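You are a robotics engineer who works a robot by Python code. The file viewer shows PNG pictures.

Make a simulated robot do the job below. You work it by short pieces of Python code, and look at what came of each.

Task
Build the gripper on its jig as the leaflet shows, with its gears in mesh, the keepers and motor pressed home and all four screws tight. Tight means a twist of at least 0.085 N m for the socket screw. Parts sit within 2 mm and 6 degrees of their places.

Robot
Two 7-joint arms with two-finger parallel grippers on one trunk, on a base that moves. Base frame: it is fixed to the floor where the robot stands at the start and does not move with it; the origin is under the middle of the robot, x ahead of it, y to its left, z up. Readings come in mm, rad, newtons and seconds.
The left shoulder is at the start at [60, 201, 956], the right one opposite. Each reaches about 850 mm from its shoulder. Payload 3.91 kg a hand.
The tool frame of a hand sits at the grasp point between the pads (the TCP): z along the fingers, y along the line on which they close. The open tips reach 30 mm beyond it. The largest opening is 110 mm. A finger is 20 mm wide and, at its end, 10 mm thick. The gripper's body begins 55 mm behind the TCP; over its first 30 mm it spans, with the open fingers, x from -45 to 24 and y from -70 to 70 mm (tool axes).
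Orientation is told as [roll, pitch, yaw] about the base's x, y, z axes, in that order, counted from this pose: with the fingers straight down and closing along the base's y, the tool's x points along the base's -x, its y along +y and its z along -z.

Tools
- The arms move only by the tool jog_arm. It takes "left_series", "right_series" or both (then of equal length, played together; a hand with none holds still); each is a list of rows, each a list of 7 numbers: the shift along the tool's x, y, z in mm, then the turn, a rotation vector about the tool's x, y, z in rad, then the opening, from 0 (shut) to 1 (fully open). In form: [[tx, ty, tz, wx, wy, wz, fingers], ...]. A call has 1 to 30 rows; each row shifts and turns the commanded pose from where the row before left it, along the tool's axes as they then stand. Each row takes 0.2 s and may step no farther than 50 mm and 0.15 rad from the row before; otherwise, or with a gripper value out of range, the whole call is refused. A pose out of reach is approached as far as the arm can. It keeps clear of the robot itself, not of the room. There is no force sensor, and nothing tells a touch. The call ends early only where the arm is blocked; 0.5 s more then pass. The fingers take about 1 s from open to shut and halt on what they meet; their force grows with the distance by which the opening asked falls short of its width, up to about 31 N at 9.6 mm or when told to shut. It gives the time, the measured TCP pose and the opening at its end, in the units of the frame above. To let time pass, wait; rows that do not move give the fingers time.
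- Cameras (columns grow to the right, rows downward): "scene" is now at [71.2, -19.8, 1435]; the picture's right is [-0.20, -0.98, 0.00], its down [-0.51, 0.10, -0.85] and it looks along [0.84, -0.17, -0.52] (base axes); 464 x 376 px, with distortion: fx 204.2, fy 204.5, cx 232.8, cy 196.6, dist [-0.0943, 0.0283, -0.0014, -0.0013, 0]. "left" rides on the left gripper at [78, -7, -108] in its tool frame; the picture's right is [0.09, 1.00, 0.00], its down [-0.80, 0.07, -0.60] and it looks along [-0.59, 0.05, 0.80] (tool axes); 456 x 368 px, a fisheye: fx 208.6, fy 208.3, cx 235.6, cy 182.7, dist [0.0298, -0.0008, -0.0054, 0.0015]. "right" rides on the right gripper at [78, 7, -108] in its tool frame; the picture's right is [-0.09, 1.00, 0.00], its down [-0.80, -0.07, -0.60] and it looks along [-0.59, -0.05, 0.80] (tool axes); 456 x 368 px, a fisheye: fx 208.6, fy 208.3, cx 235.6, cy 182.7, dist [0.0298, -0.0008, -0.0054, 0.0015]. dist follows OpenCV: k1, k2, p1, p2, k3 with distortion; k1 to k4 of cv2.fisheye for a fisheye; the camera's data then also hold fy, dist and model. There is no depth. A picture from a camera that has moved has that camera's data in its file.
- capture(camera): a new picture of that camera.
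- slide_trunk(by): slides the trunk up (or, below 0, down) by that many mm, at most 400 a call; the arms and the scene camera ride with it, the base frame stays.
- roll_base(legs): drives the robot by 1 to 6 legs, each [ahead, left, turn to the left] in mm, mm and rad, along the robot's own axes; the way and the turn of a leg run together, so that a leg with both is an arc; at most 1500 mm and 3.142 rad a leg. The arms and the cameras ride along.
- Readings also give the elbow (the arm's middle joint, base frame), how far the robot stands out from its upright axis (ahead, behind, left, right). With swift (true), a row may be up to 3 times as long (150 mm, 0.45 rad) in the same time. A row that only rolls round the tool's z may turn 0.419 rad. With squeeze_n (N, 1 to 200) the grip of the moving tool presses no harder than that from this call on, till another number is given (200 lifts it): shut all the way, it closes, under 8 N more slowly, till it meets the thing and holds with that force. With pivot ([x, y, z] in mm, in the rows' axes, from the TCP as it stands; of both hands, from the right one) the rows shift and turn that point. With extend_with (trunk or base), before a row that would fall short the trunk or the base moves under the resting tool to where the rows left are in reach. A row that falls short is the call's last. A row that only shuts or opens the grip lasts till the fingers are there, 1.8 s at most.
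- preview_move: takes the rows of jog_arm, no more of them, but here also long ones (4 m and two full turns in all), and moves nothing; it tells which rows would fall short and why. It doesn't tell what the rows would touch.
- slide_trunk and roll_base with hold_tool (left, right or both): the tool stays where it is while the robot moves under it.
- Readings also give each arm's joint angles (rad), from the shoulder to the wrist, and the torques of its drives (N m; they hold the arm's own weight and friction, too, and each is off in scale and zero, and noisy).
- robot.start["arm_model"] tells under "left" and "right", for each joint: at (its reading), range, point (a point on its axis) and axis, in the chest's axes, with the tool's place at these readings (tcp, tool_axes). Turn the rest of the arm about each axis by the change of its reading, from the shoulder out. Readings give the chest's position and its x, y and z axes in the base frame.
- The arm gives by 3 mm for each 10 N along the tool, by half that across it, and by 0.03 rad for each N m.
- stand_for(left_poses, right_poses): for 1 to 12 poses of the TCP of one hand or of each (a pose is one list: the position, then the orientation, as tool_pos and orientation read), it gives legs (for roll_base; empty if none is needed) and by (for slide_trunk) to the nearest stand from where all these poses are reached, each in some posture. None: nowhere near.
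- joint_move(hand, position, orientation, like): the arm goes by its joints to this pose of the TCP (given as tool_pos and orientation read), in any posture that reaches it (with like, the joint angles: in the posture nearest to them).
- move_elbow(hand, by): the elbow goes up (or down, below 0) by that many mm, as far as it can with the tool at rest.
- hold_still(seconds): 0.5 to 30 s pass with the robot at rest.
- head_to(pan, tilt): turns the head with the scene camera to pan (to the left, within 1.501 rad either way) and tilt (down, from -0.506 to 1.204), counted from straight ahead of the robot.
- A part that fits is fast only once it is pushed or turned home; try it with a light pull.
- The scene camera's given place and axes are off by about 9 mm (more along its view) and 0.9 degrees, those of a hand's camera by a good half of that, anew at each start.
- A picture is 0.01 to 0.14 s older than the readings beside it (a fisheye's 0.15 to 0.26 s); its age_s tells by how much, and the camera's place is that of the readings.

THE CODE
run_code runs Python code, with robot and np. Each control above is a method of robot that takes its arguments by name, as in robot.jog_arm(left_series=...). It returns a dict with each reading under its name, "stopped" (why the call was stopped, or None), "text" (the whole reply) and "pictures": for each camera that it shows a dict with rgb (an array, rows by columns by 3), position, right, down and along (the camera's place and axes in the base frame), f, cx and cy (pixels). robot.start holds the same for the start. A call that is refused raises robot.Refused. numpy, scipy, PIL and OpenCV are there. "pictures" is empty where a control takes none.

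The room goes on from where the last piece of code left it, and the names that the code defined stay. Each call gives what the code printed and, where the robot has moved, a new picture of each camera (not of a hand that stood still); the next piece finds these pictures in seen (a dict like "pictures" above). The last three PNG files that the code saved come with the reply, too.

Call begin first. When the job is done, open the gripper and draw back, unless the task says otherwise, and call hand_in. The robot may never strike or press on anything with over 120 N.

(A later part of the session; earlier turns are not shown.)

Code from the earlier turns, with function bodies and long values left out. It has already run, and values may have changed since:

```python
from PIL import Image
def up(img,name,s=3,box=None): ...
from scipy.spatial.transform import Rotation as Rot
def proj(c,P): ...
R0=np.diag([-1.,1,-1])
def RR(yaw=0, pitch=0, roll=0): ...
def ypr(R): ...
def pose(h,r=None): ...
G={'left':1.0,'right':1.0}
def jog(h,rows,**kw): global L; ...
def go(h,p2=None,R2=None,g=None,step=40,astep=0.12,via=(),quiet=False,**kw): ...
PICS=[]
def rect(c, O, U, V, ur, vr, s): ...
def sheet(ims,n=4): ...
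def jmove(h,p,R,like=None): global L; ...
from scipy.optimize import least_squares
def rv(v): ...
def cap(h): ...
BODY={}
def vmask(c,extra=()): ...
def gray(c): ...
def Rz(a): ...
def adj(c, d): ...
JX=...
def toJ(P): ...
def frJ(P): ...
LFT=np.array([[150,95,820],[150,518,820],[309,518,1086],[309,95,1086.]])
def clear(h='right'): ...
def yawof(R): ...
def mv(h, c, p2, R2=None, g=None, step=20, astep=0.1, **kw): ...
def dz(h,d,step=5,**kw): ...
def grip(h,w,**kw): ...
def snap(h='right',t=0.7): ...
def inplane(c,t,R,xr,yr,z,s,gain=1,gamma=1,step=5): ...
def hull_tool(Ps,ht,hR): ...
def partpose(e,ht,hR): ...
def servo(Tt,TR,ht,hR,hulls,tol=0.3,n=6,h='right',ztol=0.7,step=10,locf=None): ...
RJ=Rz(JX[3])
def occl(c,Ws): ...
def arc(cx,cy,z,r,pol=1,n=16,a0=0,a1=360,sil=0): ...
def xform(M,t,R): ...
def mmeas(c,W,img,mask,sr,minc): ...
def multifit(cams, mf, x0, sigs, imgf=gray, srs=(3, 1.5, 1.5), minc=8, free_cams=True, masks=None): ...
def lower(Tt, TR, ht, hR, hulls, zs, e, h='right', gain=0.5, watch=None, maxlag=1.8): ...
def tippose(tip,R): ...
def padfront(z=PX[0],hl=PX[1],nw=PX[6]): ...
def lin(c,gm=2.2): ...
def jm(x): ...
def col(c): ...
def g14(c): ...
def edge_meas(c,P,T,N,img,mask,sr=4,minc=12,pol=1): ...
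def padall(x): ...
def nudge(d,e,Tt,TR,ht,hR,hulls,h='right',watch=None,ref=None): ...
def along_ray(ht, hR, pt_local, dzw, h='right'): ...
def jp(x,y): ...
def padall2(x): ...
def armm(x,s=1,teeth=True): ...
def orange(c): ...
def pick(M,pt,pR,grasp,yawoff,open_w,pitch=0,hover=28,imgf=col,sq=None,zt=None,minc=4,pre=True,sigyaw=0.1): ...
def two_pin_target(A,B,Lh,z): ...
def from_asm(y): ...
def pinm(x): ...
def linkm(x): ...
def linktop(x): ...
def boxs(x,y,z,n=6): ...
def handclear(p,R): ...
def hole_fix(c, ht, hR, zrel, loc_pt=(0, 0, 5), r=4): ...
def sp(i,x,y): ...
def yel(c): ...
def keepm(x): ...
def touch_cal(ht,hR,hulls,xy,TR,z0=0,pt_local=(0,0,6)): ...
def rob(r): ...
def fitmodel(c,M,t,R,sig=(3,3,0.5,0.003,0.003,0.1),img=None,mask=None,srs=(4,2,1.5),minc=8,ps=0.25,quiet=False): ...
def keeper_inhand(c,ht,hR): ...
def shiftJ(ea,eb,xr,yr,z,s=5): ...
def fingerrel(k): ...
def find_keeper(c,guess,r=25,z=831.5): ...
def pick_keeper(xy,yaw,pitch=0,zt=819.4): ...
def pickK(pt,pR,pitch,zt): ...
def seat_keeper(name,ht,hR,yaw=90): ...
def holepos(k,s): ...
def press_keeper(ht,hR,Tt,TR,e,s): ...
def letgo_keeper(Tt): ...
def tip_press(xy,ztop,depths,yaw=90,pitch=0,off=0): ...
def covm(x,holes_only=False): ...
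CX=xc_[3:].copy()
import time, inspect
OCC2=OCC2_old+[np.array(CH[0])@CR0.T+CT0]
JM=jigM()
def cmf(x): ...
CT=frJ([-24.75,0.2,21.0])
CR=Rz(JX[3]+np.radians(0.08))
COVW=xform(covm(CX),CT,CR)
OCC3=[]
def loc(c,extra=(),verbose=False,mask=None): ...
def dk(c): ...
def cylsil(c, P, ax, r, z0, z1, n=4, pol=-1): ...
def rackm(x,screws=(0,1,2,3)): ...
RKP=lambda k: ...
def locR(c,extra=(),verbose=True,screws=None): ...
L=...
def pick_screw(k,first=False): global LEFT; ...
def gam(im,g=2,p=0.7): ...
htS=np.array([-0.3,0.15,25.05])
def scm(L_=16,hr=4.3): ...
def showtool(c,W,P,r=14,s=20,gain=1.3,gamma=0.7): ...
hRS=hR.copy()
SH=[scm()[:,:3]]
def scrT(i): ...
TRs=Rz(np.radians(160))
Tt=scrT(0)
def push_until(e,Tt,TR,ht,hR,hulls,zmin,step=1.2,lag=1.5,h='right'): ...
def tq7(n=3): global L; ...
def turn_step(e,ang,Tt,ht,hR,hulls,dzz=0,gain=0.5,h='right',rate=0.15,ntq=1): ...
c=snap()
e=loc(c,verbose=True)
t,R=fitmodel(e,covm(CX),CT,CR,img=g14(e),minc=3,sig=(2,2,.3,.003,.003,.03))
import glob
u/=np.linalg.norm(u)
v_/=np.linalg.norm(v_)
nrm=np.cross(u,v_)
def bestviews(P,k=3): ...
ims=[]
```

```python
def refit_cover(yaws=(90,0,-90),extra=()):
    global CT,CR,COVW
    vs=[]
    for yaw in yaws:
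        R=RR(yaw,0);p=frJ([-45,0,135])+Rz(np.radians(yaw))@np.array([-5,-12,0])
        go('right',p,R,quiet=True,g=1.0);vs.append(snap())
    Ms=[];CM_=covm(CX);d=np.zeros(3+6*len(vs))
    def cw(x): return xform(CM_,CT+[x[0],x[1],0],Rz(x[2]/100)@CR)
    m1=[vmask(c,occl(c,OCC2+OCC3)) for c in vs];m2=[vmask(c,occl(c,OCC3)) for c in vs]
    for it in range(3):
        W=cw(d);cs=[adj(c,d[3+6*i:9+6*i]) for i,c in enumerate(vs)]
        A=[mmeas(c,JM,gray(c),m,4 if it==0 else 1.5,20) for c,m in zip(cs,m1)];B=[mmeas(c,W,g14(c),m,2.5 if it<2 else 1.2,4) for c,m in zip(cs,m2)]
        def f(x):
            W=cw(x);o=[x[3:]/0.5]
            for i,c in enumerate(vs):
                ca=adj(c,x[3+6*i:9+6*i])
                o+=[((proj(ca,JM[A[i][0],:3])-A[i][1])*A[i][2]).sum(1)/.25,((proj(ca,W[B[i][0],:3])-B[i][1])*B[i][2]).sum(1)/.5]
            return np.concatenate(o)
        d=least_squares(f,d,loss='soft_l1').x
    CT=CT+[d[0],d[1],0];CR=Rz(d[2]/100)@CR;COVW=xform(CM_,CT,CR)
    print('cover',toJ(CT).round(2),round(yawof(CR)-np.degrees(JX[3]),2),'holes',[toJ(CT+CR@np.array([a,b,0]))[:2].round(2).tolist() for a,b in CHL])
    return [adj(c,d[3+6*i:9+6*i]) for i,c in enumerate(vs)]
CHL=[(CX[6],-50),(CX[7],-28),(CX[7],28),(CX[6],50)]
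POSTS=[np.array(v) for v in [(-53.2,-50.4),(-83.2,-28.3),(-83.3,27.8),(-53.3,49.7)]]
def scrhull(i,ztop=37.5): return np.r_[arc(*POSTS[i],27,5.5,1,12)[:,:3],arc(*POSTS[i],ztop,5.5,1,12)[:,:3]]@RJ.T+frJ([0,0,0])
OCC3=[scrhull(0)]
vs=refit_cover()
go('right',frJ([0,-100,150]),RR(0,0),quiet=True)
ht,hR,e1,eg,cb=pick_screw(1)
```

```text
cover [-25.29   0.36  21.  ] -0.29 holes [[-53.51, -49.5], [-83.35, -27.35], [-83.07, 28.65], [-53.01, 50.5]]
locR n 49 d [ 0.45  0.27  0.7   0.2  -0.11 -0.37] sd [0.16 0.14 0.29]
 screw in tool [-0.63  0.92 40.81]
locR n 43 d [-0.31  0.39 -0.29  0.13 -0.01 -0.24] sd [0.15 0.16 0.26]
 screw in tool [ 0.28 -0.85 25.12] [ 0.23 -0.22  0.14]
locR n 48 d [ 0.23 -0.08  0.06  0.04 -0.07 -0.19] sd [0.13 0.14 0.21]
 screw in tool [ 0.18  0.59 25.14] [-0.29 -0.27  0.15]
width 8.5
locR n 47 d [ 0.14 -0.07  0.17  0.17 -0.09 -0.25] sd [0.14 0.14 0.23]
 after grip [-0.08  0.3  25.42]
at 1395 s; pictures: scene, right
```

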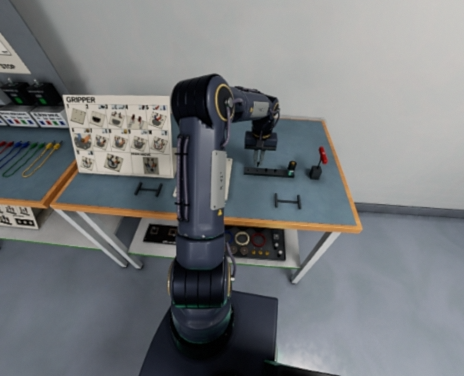

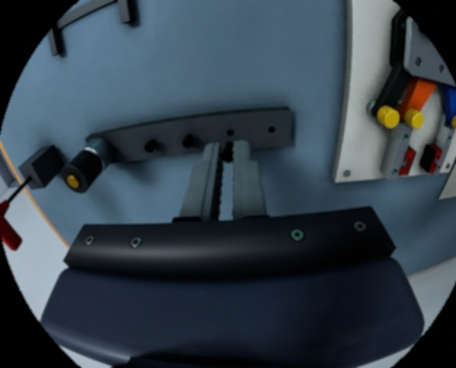

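```python
ims=[]
for v in vs:
    ims.append(inplane(v,frJ([0,0,0]),RJ,(-95,-10),(-65,65),25.5,7,1.3,0.7,step=10))
Image.fromarray(np.vstack(ims)).save('a.png')
# head of first screw
for v in vs:
    W=xform(arc(0,0,0,4.3,-1,24,sil=1),np.zeros(3),np.eye(3))
def headm(x): return xform(arc(0,0,0,x[3],-1,32,sil=1),frJ(x[:3]),RJ)
x,_=multifit(vs,headm,[-53.2,-50,36.2,4.3],[2,2,1,.1],imgf=g14,minc=5,free_cams=False,srs=(2,1.5));print(x)
```

```text
multi n [20, 17, 16] res 0.07463298097220554
[-53.055 -49.606  36.628   4.714]
at 1395 s; pictures: a.png
```

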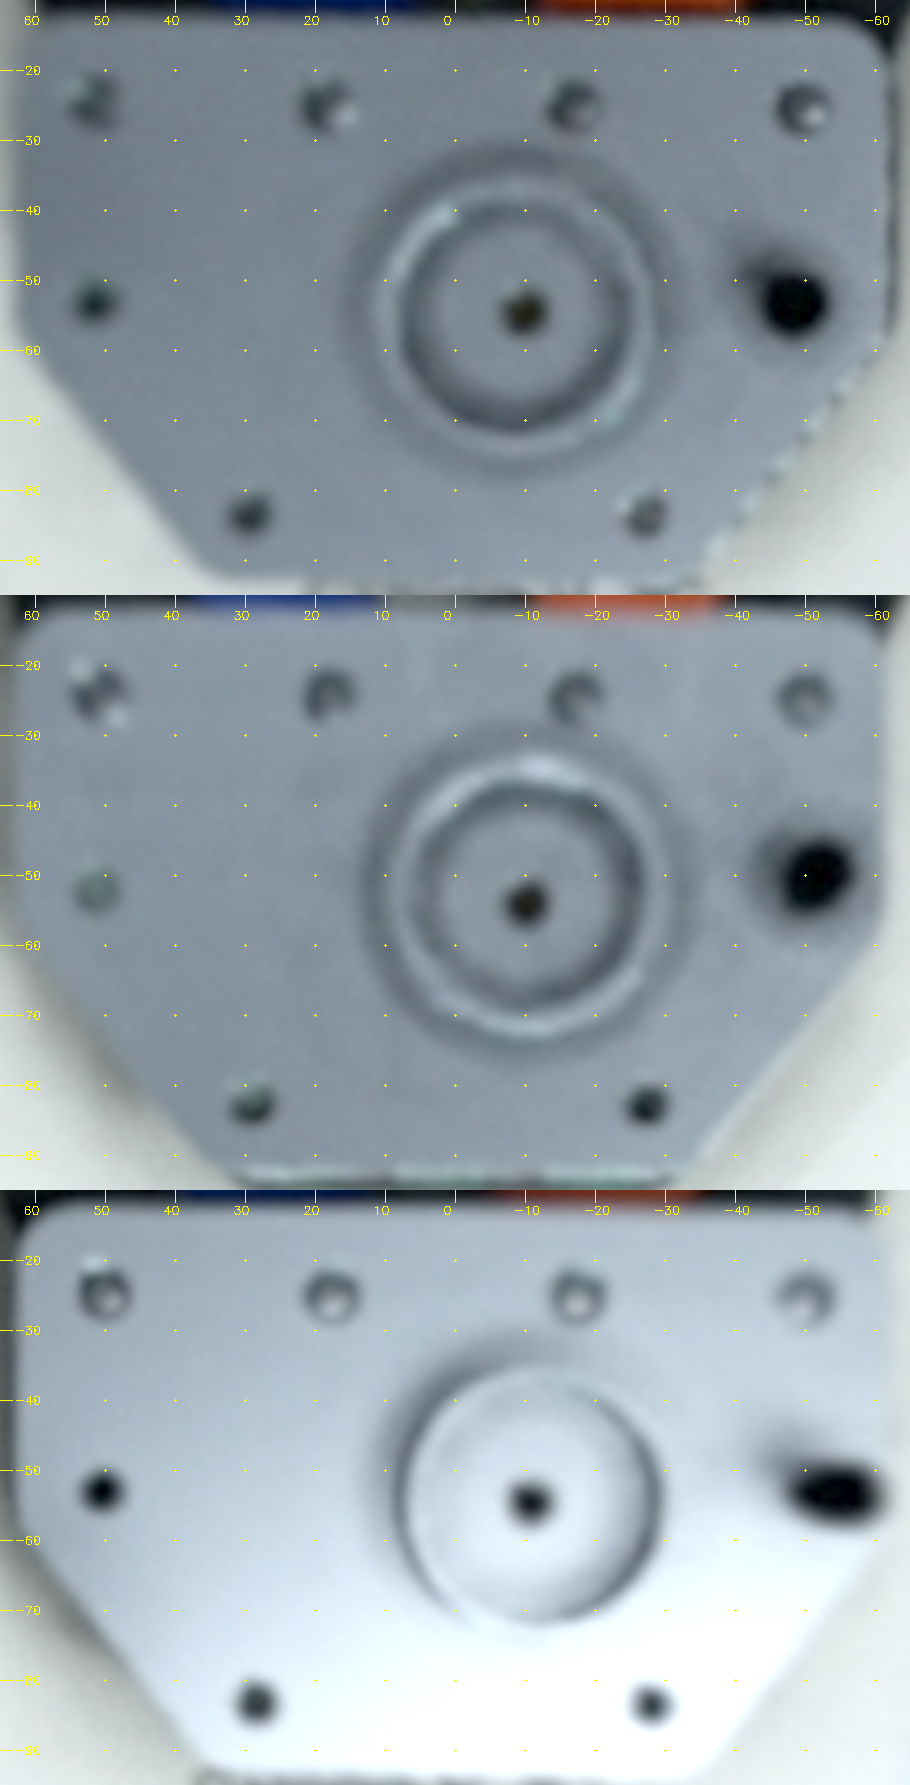

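```python
def holeJ(i): return toJ(CT+CR@np.array([*CHL[i],0]))[:2]
def insert_screw(i,ht,eg,k,hR,off=(0,0),yaw0=165):
    global htS,hRS,Tt,TRs
    a=eg['tR'].T@(RKP(k)-eg['tp'])
    htS=np.array([(ht[0]+a[0])/2,0.25,(ht[2]+a[2])/2]);hRS=R0.T.copy()
    hRS=np.array(hR)
    print('htS',htS.round(2))
    Tt=frJ([*(holeJ(i)+off),42.0]);TRs=Rz(np.radians(yaw0));R2=TRs@hRS.T;p2=Tt-R2@htS
    go('right',frJ([40,-85,125]),RR(0,0),quiet=True,via=[(np.r_[pose('right')[0][:2],956],None)])
    cw=snap();im=showtool(cw,xform(scm(),htS,hRS),htS+[0,0,8],r=18,s=14)
    print('clear',handclear(p2,R2),handclear(p2,RR(0,0)),handclear(p2,RR(-90,0)),handclear(p2,RR(-130,0)))
    go('right',p2+[0,0,45],RR(80,0),quiet=True);go('right',p2+[0,0,25],R2,quiet=True);clear()
    e=servo(Tt+[0,0,9],TRs,htS,hRS,SH,tol=0.25)
    Image.fromarray(np.vstack([im,showtool(e,np.r_[xform(scm(),htS,hRS)[:,:3],(COVW[:108,:3]-e['tp'])@e['tR']],htS+[0,0,8],r=18,s=14)])).save('a.png')
    return e
e=insert_screw(2,ht,eg,1,hR,off=(0,-0.15))
```

```text
htS [ 0.05  0.25 25.28]
clear 87.9 82.2 89.3 65.8
sh [-258. -113.  980.] el [-138. -120. 1296.] wr [  98.   -2. 1129.] leaflet dist upper/fore/hand [490, 226, 141] q [0.778, 0.017, -0.318, 1.812, -0.173, 1.012, -2.426] chest z 979.4
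 err [-0.25 -0.32 16.55] deg [-0.18  0.3  -0.09] sd [0.12 0.14 0.09]
 err [ 1.05  0.86 -0.05] deg [ 0.29 -0.16 -0.1 ] sd [0.09 0.13 0.08]
 err [-0.34  0.37  0.32] deg [-0.25 -0.14 -0.1 ] sd [0.1  0.12 0.09]
 err [ 0.02 -0.76 -0.02] deg [ 0.22 -0.1   0.38] sd [0.09 0.12 0.08]
 err [-0.04  0.3  -0.31] deg [ 0.19 -0.05 -0.1 ] sd [0.1  0.12 0.08]
 err [0.1  0.36 0.45] deg [-0.21  0.31 -0.12] sd [0.09 0.13 0.08]
 err [ 0.09 -0.4   0.02] deg [-0.24 -0.15 -0.12] sd [0.09 0.11 0.08]
at 1413 s; pictures: scene, right, a.png
```

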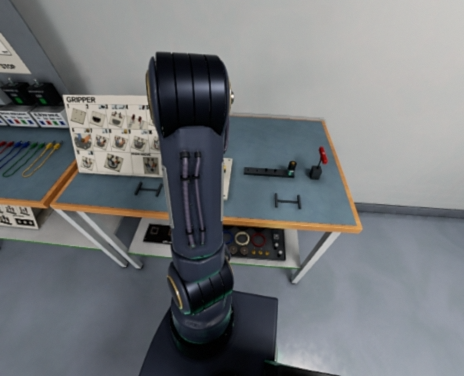

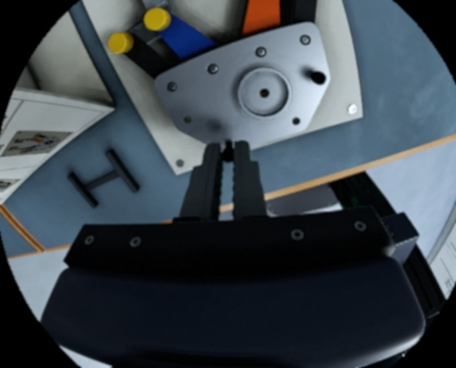

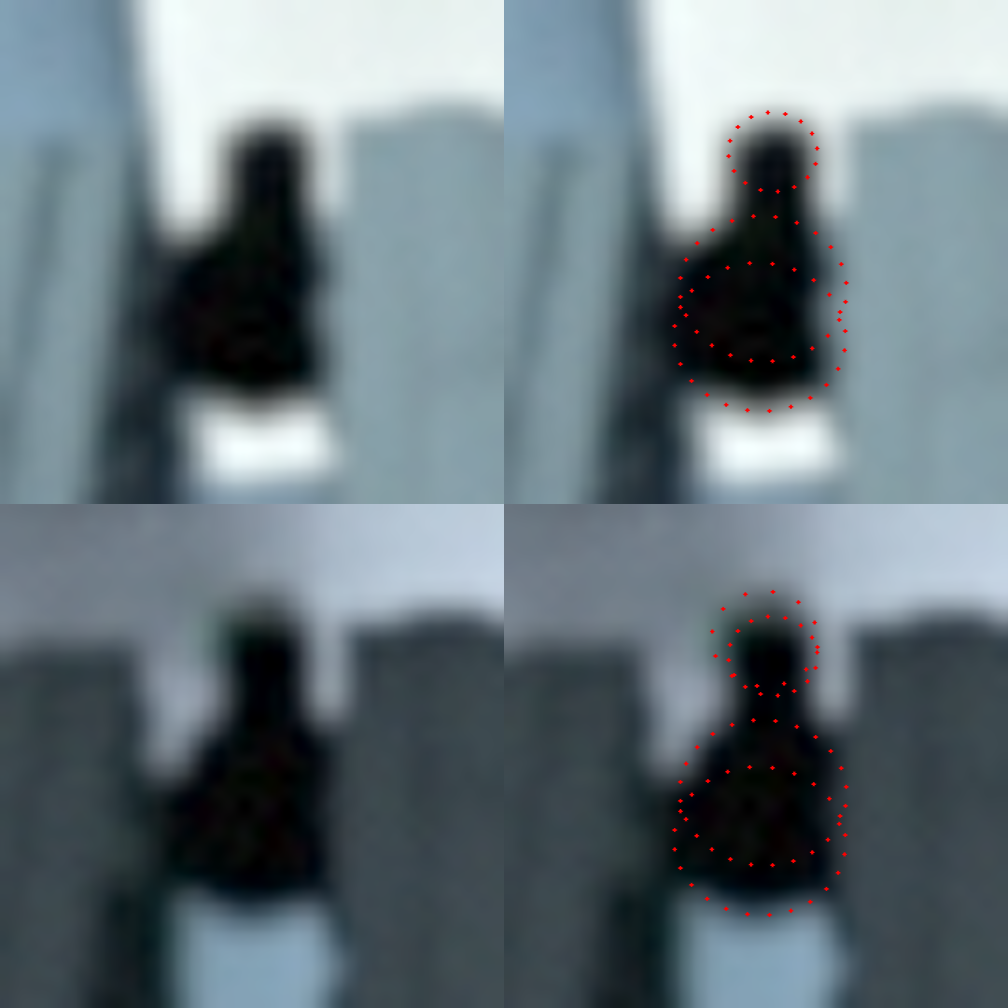

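```python
e=lower(Tt,TRs,htS,hRS,SH,[7,5.5,4,2.5,0.5,-1.5,-3],e,maxlag=1.6)
t,_=partpose(e,htS,hRS)
if t[2]-Tt[2]<-1.5: e=push_until(e,Tt,TRs,htS,hRS,SH,-8,lag=1.2)
```

```text
cmd z 7.0 err [-0.47  0.2   7.31] deg [-0.25 -0.17 -0.11]  w 8.5
 cmd z 5.5 err [ 0.07 -0.2   5.68] deg [-0.23 -0.18 -0.12]  w 8.5
 cmd z 4.0 err [0.25 0.06 4.17] deg [-0.26 -0.18 -0.13]  w 8.5
 cmd z 2.5 err [-0.2  -0.37  2.52] deg [-0.22 -0.17 -0.14]  w 8.5
 cmd z 0.5 err [0.03 0.05 0.32] deg [-0.26 -0.17 -0.13]  w 8.5
 cmd z -1.5 err [-0.37 -0.38 -1.38] deg [-0.23 -0.17 -0.13]  w 8.5
 cmd z -3.0 err [ 0.12  0.27 -3.49] deg [-0.28 -0.1  -0.11]  w 8.5
 cmd -4.7 err [-0.3  -0.2  -4.16] tq [-0.25, -6.2, 0.69, -4.32, -0.05, 0.05, 0.0]
 cmd -5.9 err [-0.11  0.17 -5.26] tq [-0.36, -6.15, 0.74, -4.34, -0.02, -0.03, 0.01]
 cmd -7.1 err [-0.11  0.22 -5.29] tq [-0.16, -5.66, 0.34, -3.38, -0.07, 0.15, 0.03]
 LAGS
at 1426 s; pictures: scene, right
```

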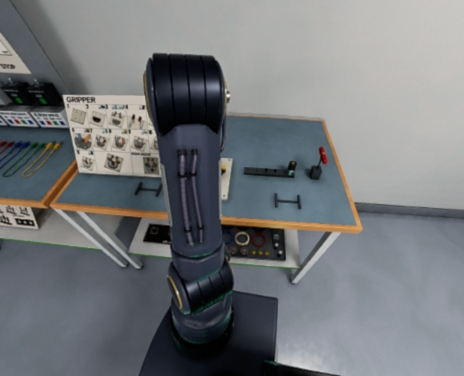

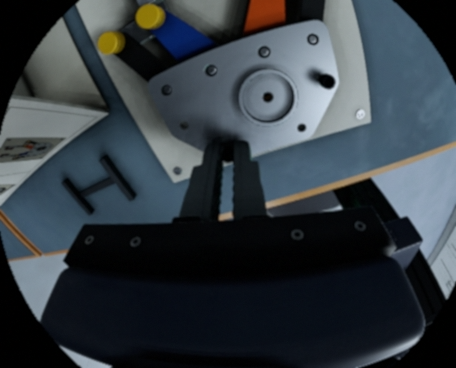

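```python
def stroke(e,total=5.25,n=5,dz_=0.8):
    for i in range(n):
        a=min(total/n,2.85-L['right_joint angles'][6])
        if a<0.1: break
        e=turn_step(e,a,Tt,htS,hRS,SH,dzz=dz_*a/6.28,rate=0.18)
        if np.mean([L['right_joint torques'][6]])>0.09: print('TORQUE');break
    return e
def regrip(e,depth=4.6,lag=1.2,yaw=None):
    # e: located picture while still holding; the head top is at Tt+err
    global htS
    t,_=partpose(e,htS,hRS);top=np.r_[Tt[:2],t[2]]
    jog('right',[[0,0,-lag,0,0,0,G['right']]]);grip('right',15)
    a=-2.7-L['right_joint angles'][6];n=int(np.ceil(abs(a)/0.25))
    jog('right',[[0,0,-1.5/n,0,0,a/n,G['right']]]*n)
    e=loc(snap(),[]);R2=RR(ypr(e['tR'])[0],0);h2=np.array([0,0.25,30-depth])
    for i in range(4):
        mv('right',e,top-R2@h2,R2,step=3);e=loc(snap(),[]);a=e['tR'].T@(top-e['tp']);print(' head in tool',a.round(2))
        if np.hypot(a[0],a[1]-.25)<0.55 and abs(a[2]-h2[2])<0.6: break
    grip('right',0);e=loc(snap(),[]);a=e['tR'].T@(top-e['tp']);htS=np.array([a[0],0.25,a[2]]);print(' gripped',a.round(2),'top z',toJ(top)[2].round(2))
    jog('right',[[0,0,0.8,0,0,0,0.]])
    return loc(snap(),[])
e=stroke(e)
e=regrip(e,lag=1.6)
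e=stroke(e,5.5)
```

```text
yaw 105.1 err [ 0.32  0.34 -5.49] tilt [-0.11  0.37] j7 -1.40 tq -0.01 [-0.24, -5.56, 0.47, -3.26, -0.02, 0.13, 0.02] w 8.5
 yaw 44.8 err [ 1.75 -0.09 -5.66] tilt [-0.28  0.58] j7 -0.36 tq 0.04 [-0.02, -5.61, 0.16, -3.53, -0.12, 0.31, -0.03] w 8.5
 yaw -15.3 err [ 0.67 -0.43 -5.92] tilt [-0.22  0.29] j7 0.69 tq 0.01 [-0.86, -5.07, 1.61, -3.39, 0.32, 0.25, 0.0] w 8.5
 yaw -75.7 err [ 0.05 -0.63 -5.61] tilt [-0.14  0.33] j7 1.73 tq 0.06 [-0.79, -4.76, 1.72, -2.8, 0.53, 0.63, 0.0] w 8.5
 yaw -135.8 err [-0.22 -0.36 -5.93] tilt [0.04 0.34] j7 2.77 tq 0.05 [-0.88, -4.68, 1.39, -3.47, 0.39, 0.28, 0.06] w 8.5
width 15.4
 head in tool [ 0.25 -0.29 25.43]
 head in tool [-0.27  0.43 25.82]
width 8.7
 gripped [ 0.25  0.19 26.09] top z 36.07
 yaw 115.2 err [ 0.35  0.04 -6.21] tilt [ 0.17 -0.21] j7 -1.56 tq 0.0 [-1.18, -5.59, 2.01, -3.67, 0.41, 0.12, 0.01] w 8.7
 yaw 52.2 err [ 1.39 -0.23 -6.46] tilt [0.01 0.35] j7 -0.49 tq -0.03 [-0.2, -5.76, 0.05, -4.43, -0.22, -0.13, -0.03] w 8.7
 yaw -10.8 err [ 0.65  0.07 -6.74] tilt [ 0.27 -0.22] j7 0.62 tq 0.04 [-0.97, -4.87, 1.51, -3.34, 0.37, 0.18, 0.0] w 8.7
 yaw -74.3 err [-0.08 -0.12 -6.48] tilt [ 0.1  -0.16] j7 1.71 tq 0.06 [-0.94, -4.81, 1.58, -3.61, 0.45, 0.19, -0.01] w 8.7
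 yaw -137.1 err [ 0.02 -0.06 -6.69] tilt [0.21 0.2 ] j7 2.79 tq 0.02 [-1.1, -4.47, 1.74, -3.25, 0.47, 0.22, 0.01] w 8.7
at 1462 s; pictures: scene, right
```

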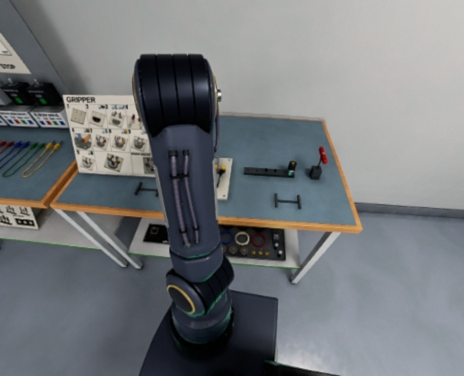

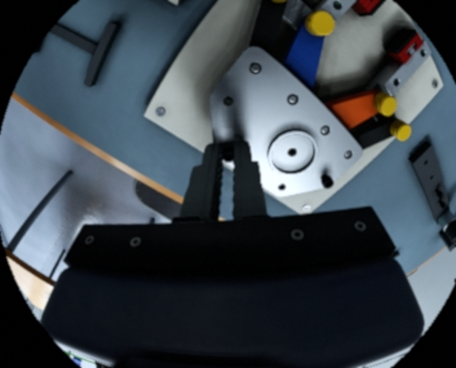

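```python
def turn_step(e,ang,Tt,ht,hR,hulls,dzz=0,gain=0.3,h='right',rate=0.15,ntq=1):
    n=max(1,int(np.ceil(abs(ang)/rate)));t,R=partpose(e,ht,hR)
    d=np.r_[np.clip(-(t-Tt)[:2]*gain,-.15,.15),-dzz];rows=[];Rk=e['tR']
    for i in range(n):
        rows.append([*(Rk.T@d/n).tolist(),0,0,ang/n,G[h]]);Rk=Rk@rv([0,0,ang/n])
    jog(h,rows,pivot=[float(ht[0]),float(ht[1]),float(ht[2])]);t0=L[h+'_joint torques'][6]
    c=snap(h);e=loc(c,hull_tool(hulls,ht,hR));t,R=partpose(e,ht,hR)
    print(' yaw %.0f'%ypr(e['tR'])[0],'err',(t-Tt).round(2),'n',e['n'],'j7 %.2f'%L[h+'_joint angles'][6],'tq',t0,L[h+'_joint torques'],'w',L[h+'_width'])
    return e
HEADZ={0:36.3,2:35.3}
def release_screw(lag=1.3):
    jog('right',[[0,0,-lag,0,0,0,G['right']]]);grip('right',15);dz('right',40)
release_screw()
OCC3=[scrhull(i) for i in HEADZ]
go('right',frJ([-45,0,135]),RR(-90,0),quiet=True,g=1.0)
vs=refit_cover((-90,90,0))
go('right',frJ([0,-100,150]),RR(0,0),quiet=True)
ht,hR,e1,eg,cb=pick_screw(2)
e=insert_screw(3,ht,eg,2,hR)
```

```text
width 14.5
cover [-25.5    0.59  21.  ] -0.05 holes [[-53.51, -49.39], [-83.45, -27.37], [-83.4, 28.63], [-53.43, 50.61]]
locR n 0 d [0. 0. 0. 0. 0. 0.] sd [0.5 0.5 0.5]
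 screw in tool [209.9  136.54 120.05]
Traceback (most recent call last):
  File "code159", line 18, in <module>
    ht,hR,e1,eg,cb=pick_screw(2)
                   ~~~~~~~~~~^^^
  File "code144", line 8, in pick_screw
    I,_,_=mmeas(e1,rackm(RX,[k])[46:],dk(e1),vmask(e1),1.2,5);assert len(I)>=4,'screw not seen'
                                                                     ^^^^^^^^^
AssertionError: screw not seen
at 1480 s; pictures: scene, right
```

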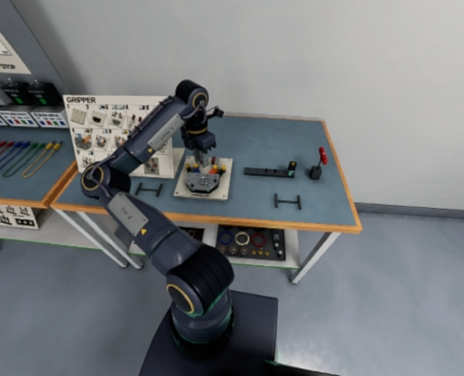

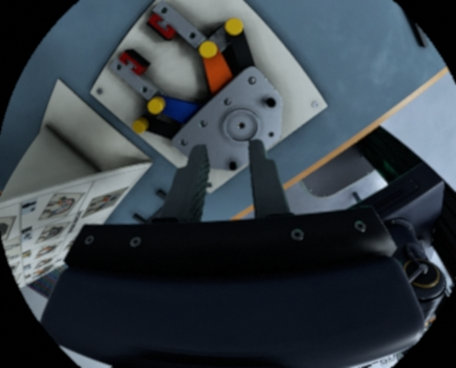

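```python
p,R=pose('right');print(p.round(1),ypr(R).round(1));clear();print(L['text'][:600]);print(handclear(p,R))
for v in PICS[-6:]: print(v['name'],v['tp'].round(0),ypr(v['tR']).round(0))
c=cap('scene');up(c['rgb'],'a.png',4,(50,60,290,260))
```

```text
[139.1 -36.4 963.8] [143.3   0.2  -0.4]
sh [-257. -114.  982.] el [ -66.  159. 1040.] wr [ 136.  -40. 1170.] leaflet dist upper/fore/hand [302, 233, 160] q [0.442, 1.234, -2.344, 1.646, 1.354, 1.998, 3.012] chest z 982.1
time_s: 1479.9
left_tool_pos: [961.3, 1140.9, 1096.0]
left_orientation: [-0.002, 0.001, 0.23]
left_width: 110.1
left_joint angles: [0.023, -0.035, 0.201, 1.662, -0.335, 1.576, 0.185]
left_joint torques: [-2.43, -6.08, 1.96, -5.75, 0.12, 0.15, -0.01]
left_elbow: [647.6, 1129.4, 1299.6]
right_tool_pos: [975.8, 273.3, 963.8]
right_orientation: [-0.007, 0.004, 1.249]
right_width: 27.9
right_joint angles: [0.442, 1.234, -2.344, 1.646, 1.354, 1.998, 3.012]
right_joint torques: [-2.02, -9.21, -7.65, -1.57, 0.0, 0.02, 0.03]
right_elbow: [1095.1, 528.4, 1039.8]
trunk travel left (down, up): [-424.0, 16
106.2
right [ 96.  -1. 892.] [-74.  -0.   0.]
right [ 97.  -2. 891.] [-137.    0.    0.]
right [123. -25. 966.] [-90.   0.  -0.]
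right [140. -32. 965.] [144.   0.  -0.]
right [139. -32. 965.] [144.   0.  -0.]
right [139. -37. 964.] [143.   0.  -0.]
at 1480 s; pictures: a.png
```

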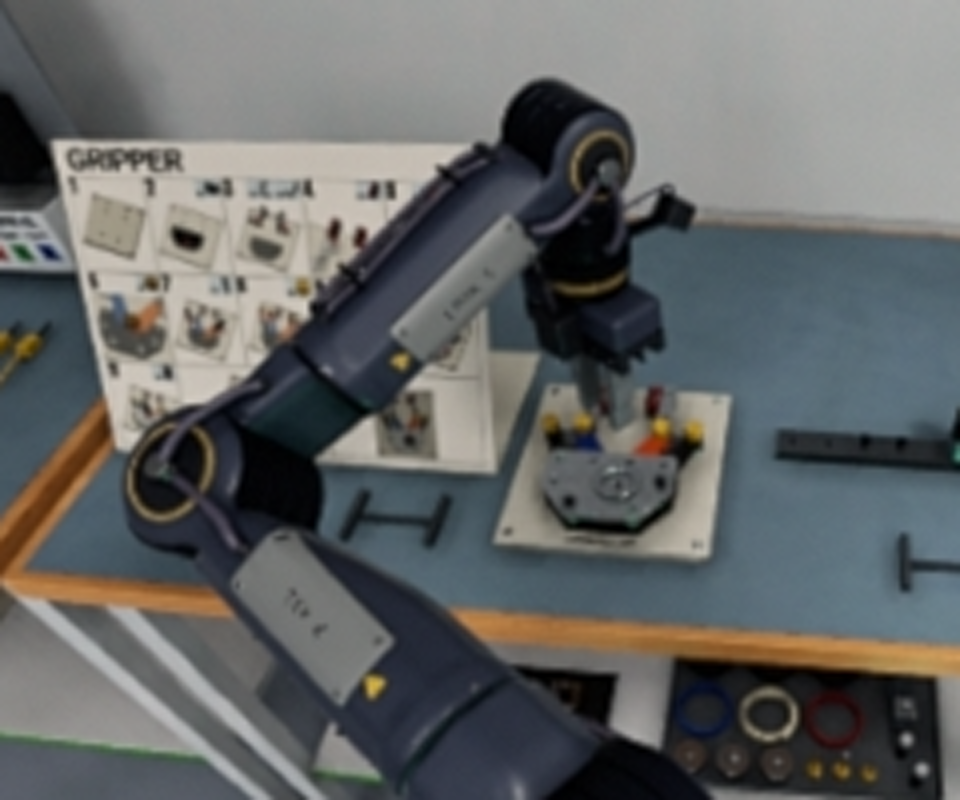

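```python
dz('right',40,step=20)
jog('right',[[0,0,0,0,0,-0.15,G['right']]]*17);clear()
L=robot.move_elbow(hand='right',by=250);clear()
_go0=go
def go(h,p2=None,R2=None,g=None,via=(),**kw):
    p,R=pose(h);via=list(via)
    if R2 is not None and not via:
        w=Rot.from_matrix(R.T@R2).as_rotvec();q7=L[h+'_joint angles'][6]
        if abs(w[2])>1.0 and abs(q7+w[2])>2.95:
            w2=w*(1-2*np.pi/np.linalg.norm(w));pp=p if p2 is None else np.array(p2,float)
            if abs(q7+w2[2])<abs(q7+w[2]): via=[(p+(pp-p)*f,R@rv(w2*f)) for f in(1/3,2/3)];print('long way round')
    ok=_go0(h,p2,R2,g=g,via=via,**kw)
    p,R=pose(h)
    if p2 is not None: assert np.linalg.norm(p-p2)<8,('move fell short',p,p2,L['text'][-400:])
    if R2 is not None: assert np.linalg.norm(Rot.from_matrix(R.T@R2).as_rotvec())<0.06,('turn fell short',ypr(R))
    return ok
```

```text
sh [-256. -115.  981.] el [-152.   60. 1250.] wr [ 136.  -43. 1189.] leaflet dist upper/fore/hand [475, 244, 168] q [-0.049, 0.576, -1.902, 1.613, 0.642, 1.37, 0.88] chest z 980.7
sh [-257. -116.  981.] el [-157.  -46. 1296.] wr [ 136.  -44. 1189.] leaflet dist upper/fore/hand [490, 244, 169] q [-0.26, 0.244, -1.738, 1.613, 0.213, 1.215, 1.234] chest z 980.5
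at 1486 s; pictures: scene, right
```

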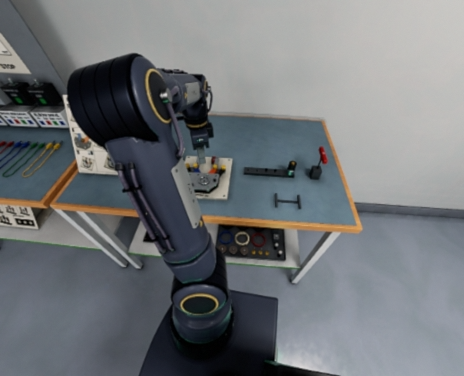

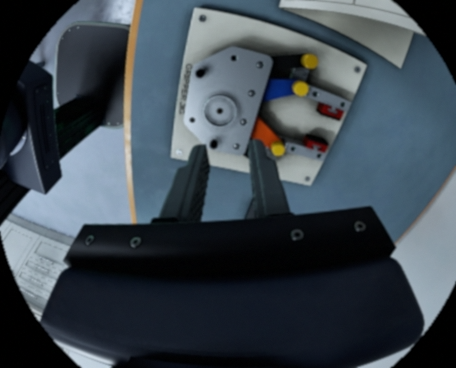

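```python
go('right',[150,-150,1060],RR(-30,0));clear()
jmove('right',np.array([150,-150,1060.]),RR(0,0),like=[1.6,0.1,0,1.3,0,1.4,0]);clear()
vs=refit_cover((0,90,0,-90))
```

```text
right at [ 149.7 -150.8 1061.7] ypr [-29.9   0.1   0.2] err [-0.3 -0.8  1.7] [0.2 0.  0.1] w 27.9
sh [-256. -116.  981.] el [-153.  -92. 1302.] wr [ 150. -155. 1266.] leaflet dist upper/fore/hand [490, 347, 279] q [-0.442, 0.108, -2.152, 1.396, 0.138, 1.457, 0.314] chest z 980.6
jm [ 150.3 -150.9 1060.3] [-0.   0.1 -0.1] [1.543, -0.052, -0.031, 1.393, -0.002, 1.45, -0.089] None
sh [-256. -116.  980.] el [-157. -125. 1303.] wr [ 151. -153. 1266.] leaflet dist upper/fore/hand [490, 345, 278] q [1.543, -0.052, -0.031, 1.393, -0.002, 1.45, -0.089] chest z 980.2
cover [-25.33   0.67  21.  ] -0.06 holes [[-53.36, -49.3], [-83.28, -27.26], [-83.22, 28.74], [-53.25, 50.7]]
at 1506 s; pictures: scene, right
```

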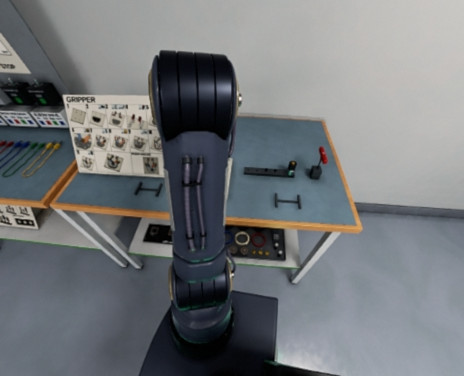

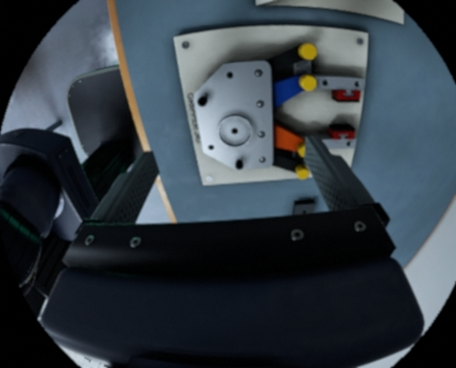

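```python
go('right',frJ([0,-100,150]),RR(0,0),quiet=True);clear()
ht,hR,e1,eg,cb=pick_screw(2)
e=insert_screw(3,ht,eg,2,hR,off=(0,-0.1))
```

```text
sh [-256. -116.  980.] el [-116. -123. 1288.] wr [ 180. -133. 1188.] leaflet dist upper/fore/hand [489, 281, 235] q [1.361, 0.08, -0.161, 1.468, -0.005, 1.244, -0.033] chest z 980.2
locR n 42 d [-0.37 -0.31  0.03  0.05 -0.09 -0.44] sd [0.16 0.16 0.31]
 screw in tool [-0.02  0.51 39.45]
locR n 37 d [ 0.06  0.37  0.27  0.14 -0.09 -0.48] sd [0.18 0.21 0.39]
 screw in tool [ 0.42  0.71 24.61] [0.16 0.19 0.21]
width 8.5
locR n 41 d [-0.04  0.24  0.21  0.2  -0.14 -0.77] sd [0.14 0.15 0.24]
 after grip [ 0.14  0.66 24.66]
htS [ 0.28  0.25 24.63]
clear 56.7 52.8 55.2 31.7
sh [-257. -114.  979.] el [-107. -117. 1282.] wr [ 126.   21. 1128.] leaflet dist upper/fore/hand [488, 194, 107] q [1.279, 0.112, 0.248, 1.686, -0.237, 1.054, -2.347] chest z 979.3
 err [ 0.04  0.95 16.72] deg [-0.01  0.1  -0.21] sd [0.14 0.14 0.11]
 err [ 0.4  -0.35 -1.1 ] deg [-0.01  0.09 -0.2 ] sd [0.13 0.11 0.1 ]
 err [-0.07  0.28  0.11] deg [-0.07  0.1   0.31] sd [0.13 0.12 0.1 ]
 err [ 0.05 -0.49  0.51] deg [ 0.22 -0.11 -0.03] sd [0.13 0.12 0.1 ]
 err [-0.35  0.12 -0.28] deg [ 0.21 -0.09 -0.02] sd [0.13 0.12 0.1 ]
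 err [ 0.42 -0.14  0.02] deg [-0.32 -0.13 -0.06] sd [0.13 0.11 0.1 ]
 err [0.   0.43 0.19] deg [ 0.07  0.48 -0.02] sd [0.13 0.12 0.1 ]
at 1537 s; pictures: scene, right, a.png
```

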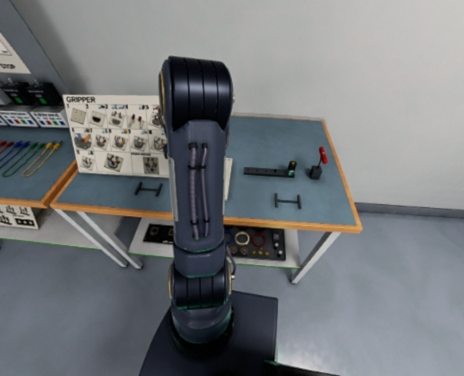

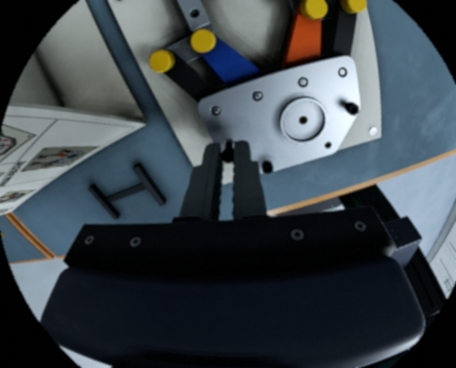

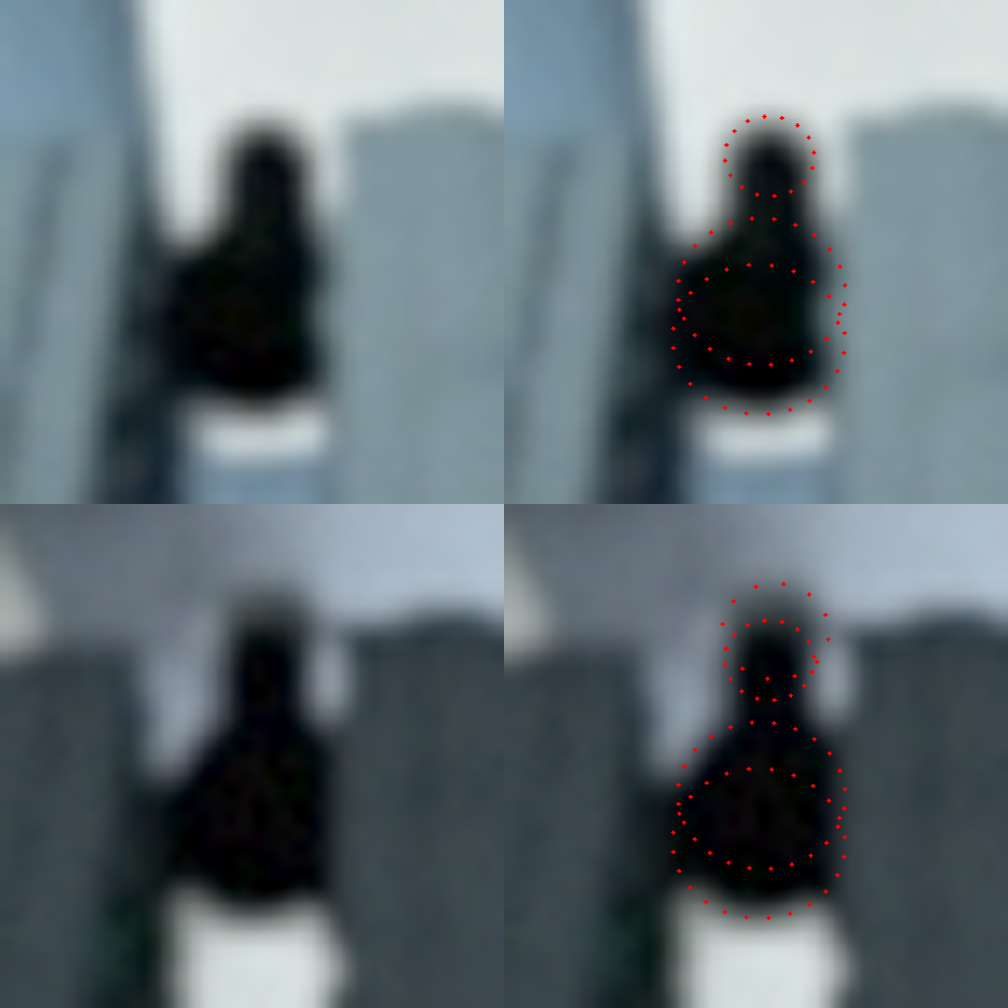

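```python
p2=frJ([*holeJ(3),58]);print([(y,handclear(p2,RR(y,0))) for y in range(-180,181,20)])
e=lower(Tt,TRs,htS,hRS,SH,[7,5.5,4,2.5,0.5,-1.5,-3],e,maxlag=1.6)
t,_=partpose(e,htS,hRS)
if t[2]-Tt[2]<-1.5: e=push_until(e,Tt,TRs,htS,hRS,SH,-8,lag=1.2)
```

```text
[(-180, 56.2), (-160, 32.6), (-140, 33.1), (-120, 30.3), (-100, 55.7), (-80, 48.1), (-60, 46.9), (-40, 46.7), (-20, 36.5), (0, 48.2), (20, 66.0), (40, 73.0), (60, 67.0), (80, 46.4), (100, 36.9), (120, 46.8), (140, 46.5), (160, 48.6), (180, 56.2)]
 cmd z 7.0 err [-0.56 -0.11  7.08] deg [ 0.1   0.49 -0.01]  w 8.5
 cmd z 5.5 err [ 0.09 -0.48  5.33] deg [ 0.11  0.47 -0.01]  w 8.5
 cmd z 4.0 err [ 0.3  -0.13  3.72] deg [ 0.07  0.45 -0.03]  w 8.5
 cmd z 2.5 err [-0.38 -0.12  2.16] deg [ 0.1   0.48 -0.01]  w 8.5
 cmd z 0.5 err [-0.15  0.15  0.41] deg [ 0.06  0.46 -0.  ]  w 8.5
 cmd z -1.5 err [ 0.    0.26 -1.57] deg [ 0.08  0.46 -0.03]  w 8.5
 cmd z -3.0 err [-0.06 -0.29 -2.73] deg [ 0.11  0.45 -0.04]  w 8.5
 cmd -3.9 err [ 0.31  0.18 -3.53] tq [-0.84, -8.64, 1.87, -4.9, 0.0, -0.12, 0.01]
 cmd -5.1 err [ 0.02  0.02 -5.04] tq [-1.06, -8.23, 2.77, -4.36, 0.43, -0.07, 0.03]
 cmd -6.3 err [ 0.01 -0.02 -5.02] tq [-1.05, -7.26, 2.38, -3.68, 0.45, -0.03, 0.01]
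 LAGS
at 1550 s; pictures: scene, right
```

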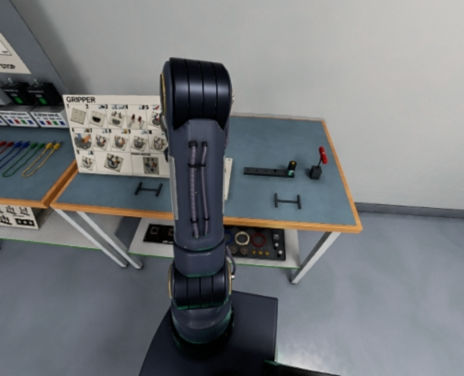

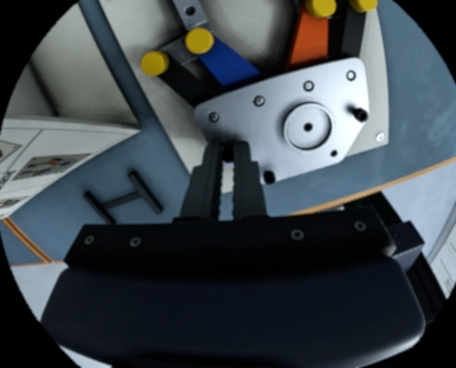

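```python
e=stroke(e,5.1,4)
for k in range(3):
    e=regrip(e,lag=1.2)
    e=stroke(e,5.5,4)
```

```text
yaw 92 err [ 0.3   0.02 -5.21] n (70, 84) j7 -1.09 tq 0.06 [-0.69, -7.29, 1.03, -3.77, 0.09, 0.11, 0.02] w 8.5
 yaw 19 err [ 0.83 -0.31 -5.33] n (94, 56) j7 0.15 tq 0.04 [-0.18, -7.67, 0.13, -3.52, -0.14, 0.36, 0.03] w 8.5
 yaw -54 err [ 0.11 -0.54 -6.03] n (100, 19) j7 1.41 tq 0.04 [-0.2, -7.32, 0.34, -3.32, -0.08, 0.36, -0.09] w 8.5
 yaw -127 err [-0.1  -0.2  -6.04] n (75, 38) j7 2.65 tq 0.08 [-1.18, -6.68, 1.64, -3.61, 0.39, 0.18, 0.0] w 8.5
width 15.2
 head in tool [ 0.07  0.5  25.38]
width 8.6
 gripped [ 0.26  0.21 25.56] top z 35.96
 yaw 101 err [ 0.5  -0.31 -6.29] n (69, 79) j7 -1.25 tq -0.02 [0.05, -8.12, 0.26, -4.66, -0.35, -0.11, -0.04] w 8.6
 yaw 22 err [ 0.87 -0.58 -6.49] n (95, 65) j7 0.10 tq 0.03 [-0.16, -7.48, 0.44, -3.32, -0.17, 0.34, -0.03] w 8.6
 yaw -57 err [ 0.03 -0.39 -6.93] n (100, 15) j7 1.46 tq 0.05 [-0.58, -8.23, 0.77, -4.16, -0.01, 0.26, 0.0] w 8.6
 yaw -136 err [ 0.07 -0.21 -6.88] n (77, 56) j7 2.80 tq -0.02 [-1.24, -7.68, 1.76, -4.49, 0.33, 0.09, -0.01] w 8.6
width 15.0
 head in tool [-0.38  0.14 25.1 ]
width 8.5
 gripped [-0.09 -0.09 25.3 ] top z 35.12
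 yaw 101 err [ 0.05 -0.27 -7.13] n (70, 81) j7 -1.24 tq 0.06 [-0.98, -7.41, 2.02, -3.83, 0.37, 0.14, 0.0] w 8.7
 yaw 22 err [ 0.42 -0.42 -7.2 ] n (95, 60) j7 0.10 tq -0.01 [-0.1, -7.33, 0.09, -3.19, -0.2, 0.4, -0.05] w 8.7
 yaw -57 err [-0.15 -0.36 -7.91] n (100, 14) j7 1.45 tq 0.01 [-0.42, -7.11, 0.08, -3.43, -0.12, 0.39, -0.01] w 8.7
 yaw -136 err [-0.07 -0.04 -7.79] n (75, 50) j7 2.81 tq 0.04 [-1.54, -7.6, 1.86, -4.54, 0.33, 0.14, 0.02] w 8.7
width 14.5
 head in tool [-0.09  0.63 25.66]
width 8.7
 gripped [ 0.71  0.31 26.11] top z 34.21
 yaw 101 err [ 0.58 -0.04 -8.5 ] n (72, 75) j7 -1.26 tq -0.08 [0.03, -7.91, 0.17, -4.55, -0.35, -0.09, -0.01] w 8.7
 yaw 22 err [ 1.22 -0.17 -8.39] n (95, 55) j7 0.09 tq 0.04 [-0.19, -7.6, 0.15, -4.67, -0.32, -0.08, -0.03] w 8.7
 yaw -57 err [ 0.66 -0.38 -8.82] n (100, 15) j7 1.45 tq 0.06 [-0.41, -7.28, 0.35, -3.38, -0.12, 0.31, -0.04] w 8.7
 yaw -136 err [ 0.44 -0.09 -8.94] n (75, 47) j7 2.78 tq 0.05 [-1.14, -6.66, 1.11, -4.66, 0.24, -0.28, -0.02] w 8.7
at 1630 s; pictures: scene, right
```

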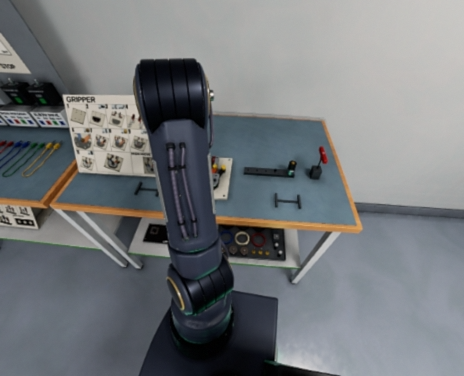

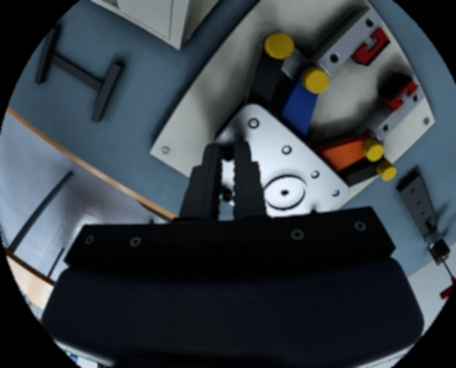

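```python
release_screw(lag=1.0)
HEADZ[3]=34.25;OCC3=[scrhull(i) for i in HEADZ]
go('right',frJ([-45,0,135]),RR(-90,0),quiet=True,g=1.0);clear()
vs=refit_cover((-90,0,90))
go('right',frJ([0,-100,150]),RR(0,0),quiet=True);clear()
src=inspect.getsource(pick_screw).replace('def pick_screw(k,first=False)','def pick_screw(k,first=False,zz=25.2)').replace('0.3,25.2]','0.3,zz]').replace('ht[2]-25.2','ht[2]-zz')
exec(src)
ht,hR,e1,eg,cb=pick_screw(3,zz=26.3)
e=insert_screw(1,ht,eg,3,hR,off=(0,-0.1))
```

```text
width 14.7
sh [-256. -114.  980.] el [-137. -121. 1296.] wr [ 135.  -30. 1172.] leaflet dist upper/fore/hand [488, 231, 154] q [0.761, 0.014, -0.433, 1.642, -0.131, 1.159, 1.895] chest z 979.5
cover [-24.85   0.07  21.  ] 0.04 holes [[-52.79, -49.95], [-82.75, -27.97], [-82.79, 28.03], [-52.86, 50.05]]
sh [-256. -114.  980.] el [-114. -105. 1286.] wr [ 181. -131. 1186.] leaflet dist upper/fore/hand [487, 278, 234] q [0.901, 0.101, -0.674, 1.468, 0.059, 1.243, -0.086] chest z 979.5
locR n 43 d [ 0.14  0.64  0.26  0.17 -0.16 -0.62] sd [0.18 0.19 0.34]
 screw in tool [-0.34 -0.29 40.06]
locR n 41 d [ 0.05  0.15  0.11  0.05 -0.14 -0.23] sd [0.16 0.13 0.28]
 screw in tool [ 0.14  0.21 26.82] [ 0.09 -0.   -0.04]
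width 8.3
locR n 35 d [ 0.32 -0.38  1.22  0.15 -0.13 -0.39] sd [0.28 0.48 0.61]
 after grip [-0.26  0.54 27.61]
htS [-0.06  0.25 27.22]
clear 121.2 113.1 112.6 106.3
sh [-256. -114.  979.] el [-151. -134. 1300.] wr [  99.  -57. 1129.] leaflet dist upper/fore/hand [488, 254, 183] q [0.731, -0.042, -0.515, 1.857, -0.159, 0.995, -2.576] chest z 979.1
 err [-0.09  0.48 15.44] deg [-0.25  0.16 -0.36] sd [0.12 0.15 0.12]
 err [ 0.19 -0.38  0.54] deg [-0.02  0.23  0.04] sd [0.1  0.11 0.1 ]
 err [-0.44 -0.12 -0.63] deg [ 0.23 -0.05  0.43] sd [0.1  0.12 0.11]
 err [-0.02  0.43 -0.23] deg [ 0.18 -0.02 -0.06] sd [0.11 0.12 0.11]
 err [-0.39 -0.04  0.2 ] deg [-0.38 -0.05 -0.04] sd [0.11 0.11 0.11]
 err [ 0.54  0.02 -0.02] deg [ 0.16  0.01 -0.05] sd [0.11 0.11 0.1 ]
 err [ 0.08 -0.43  0.47] deg [ 0.08 -0.02 -0.06] sd [0.11 0.12 0.11]
at 1677 s; pictures: scene, right, a.png
```

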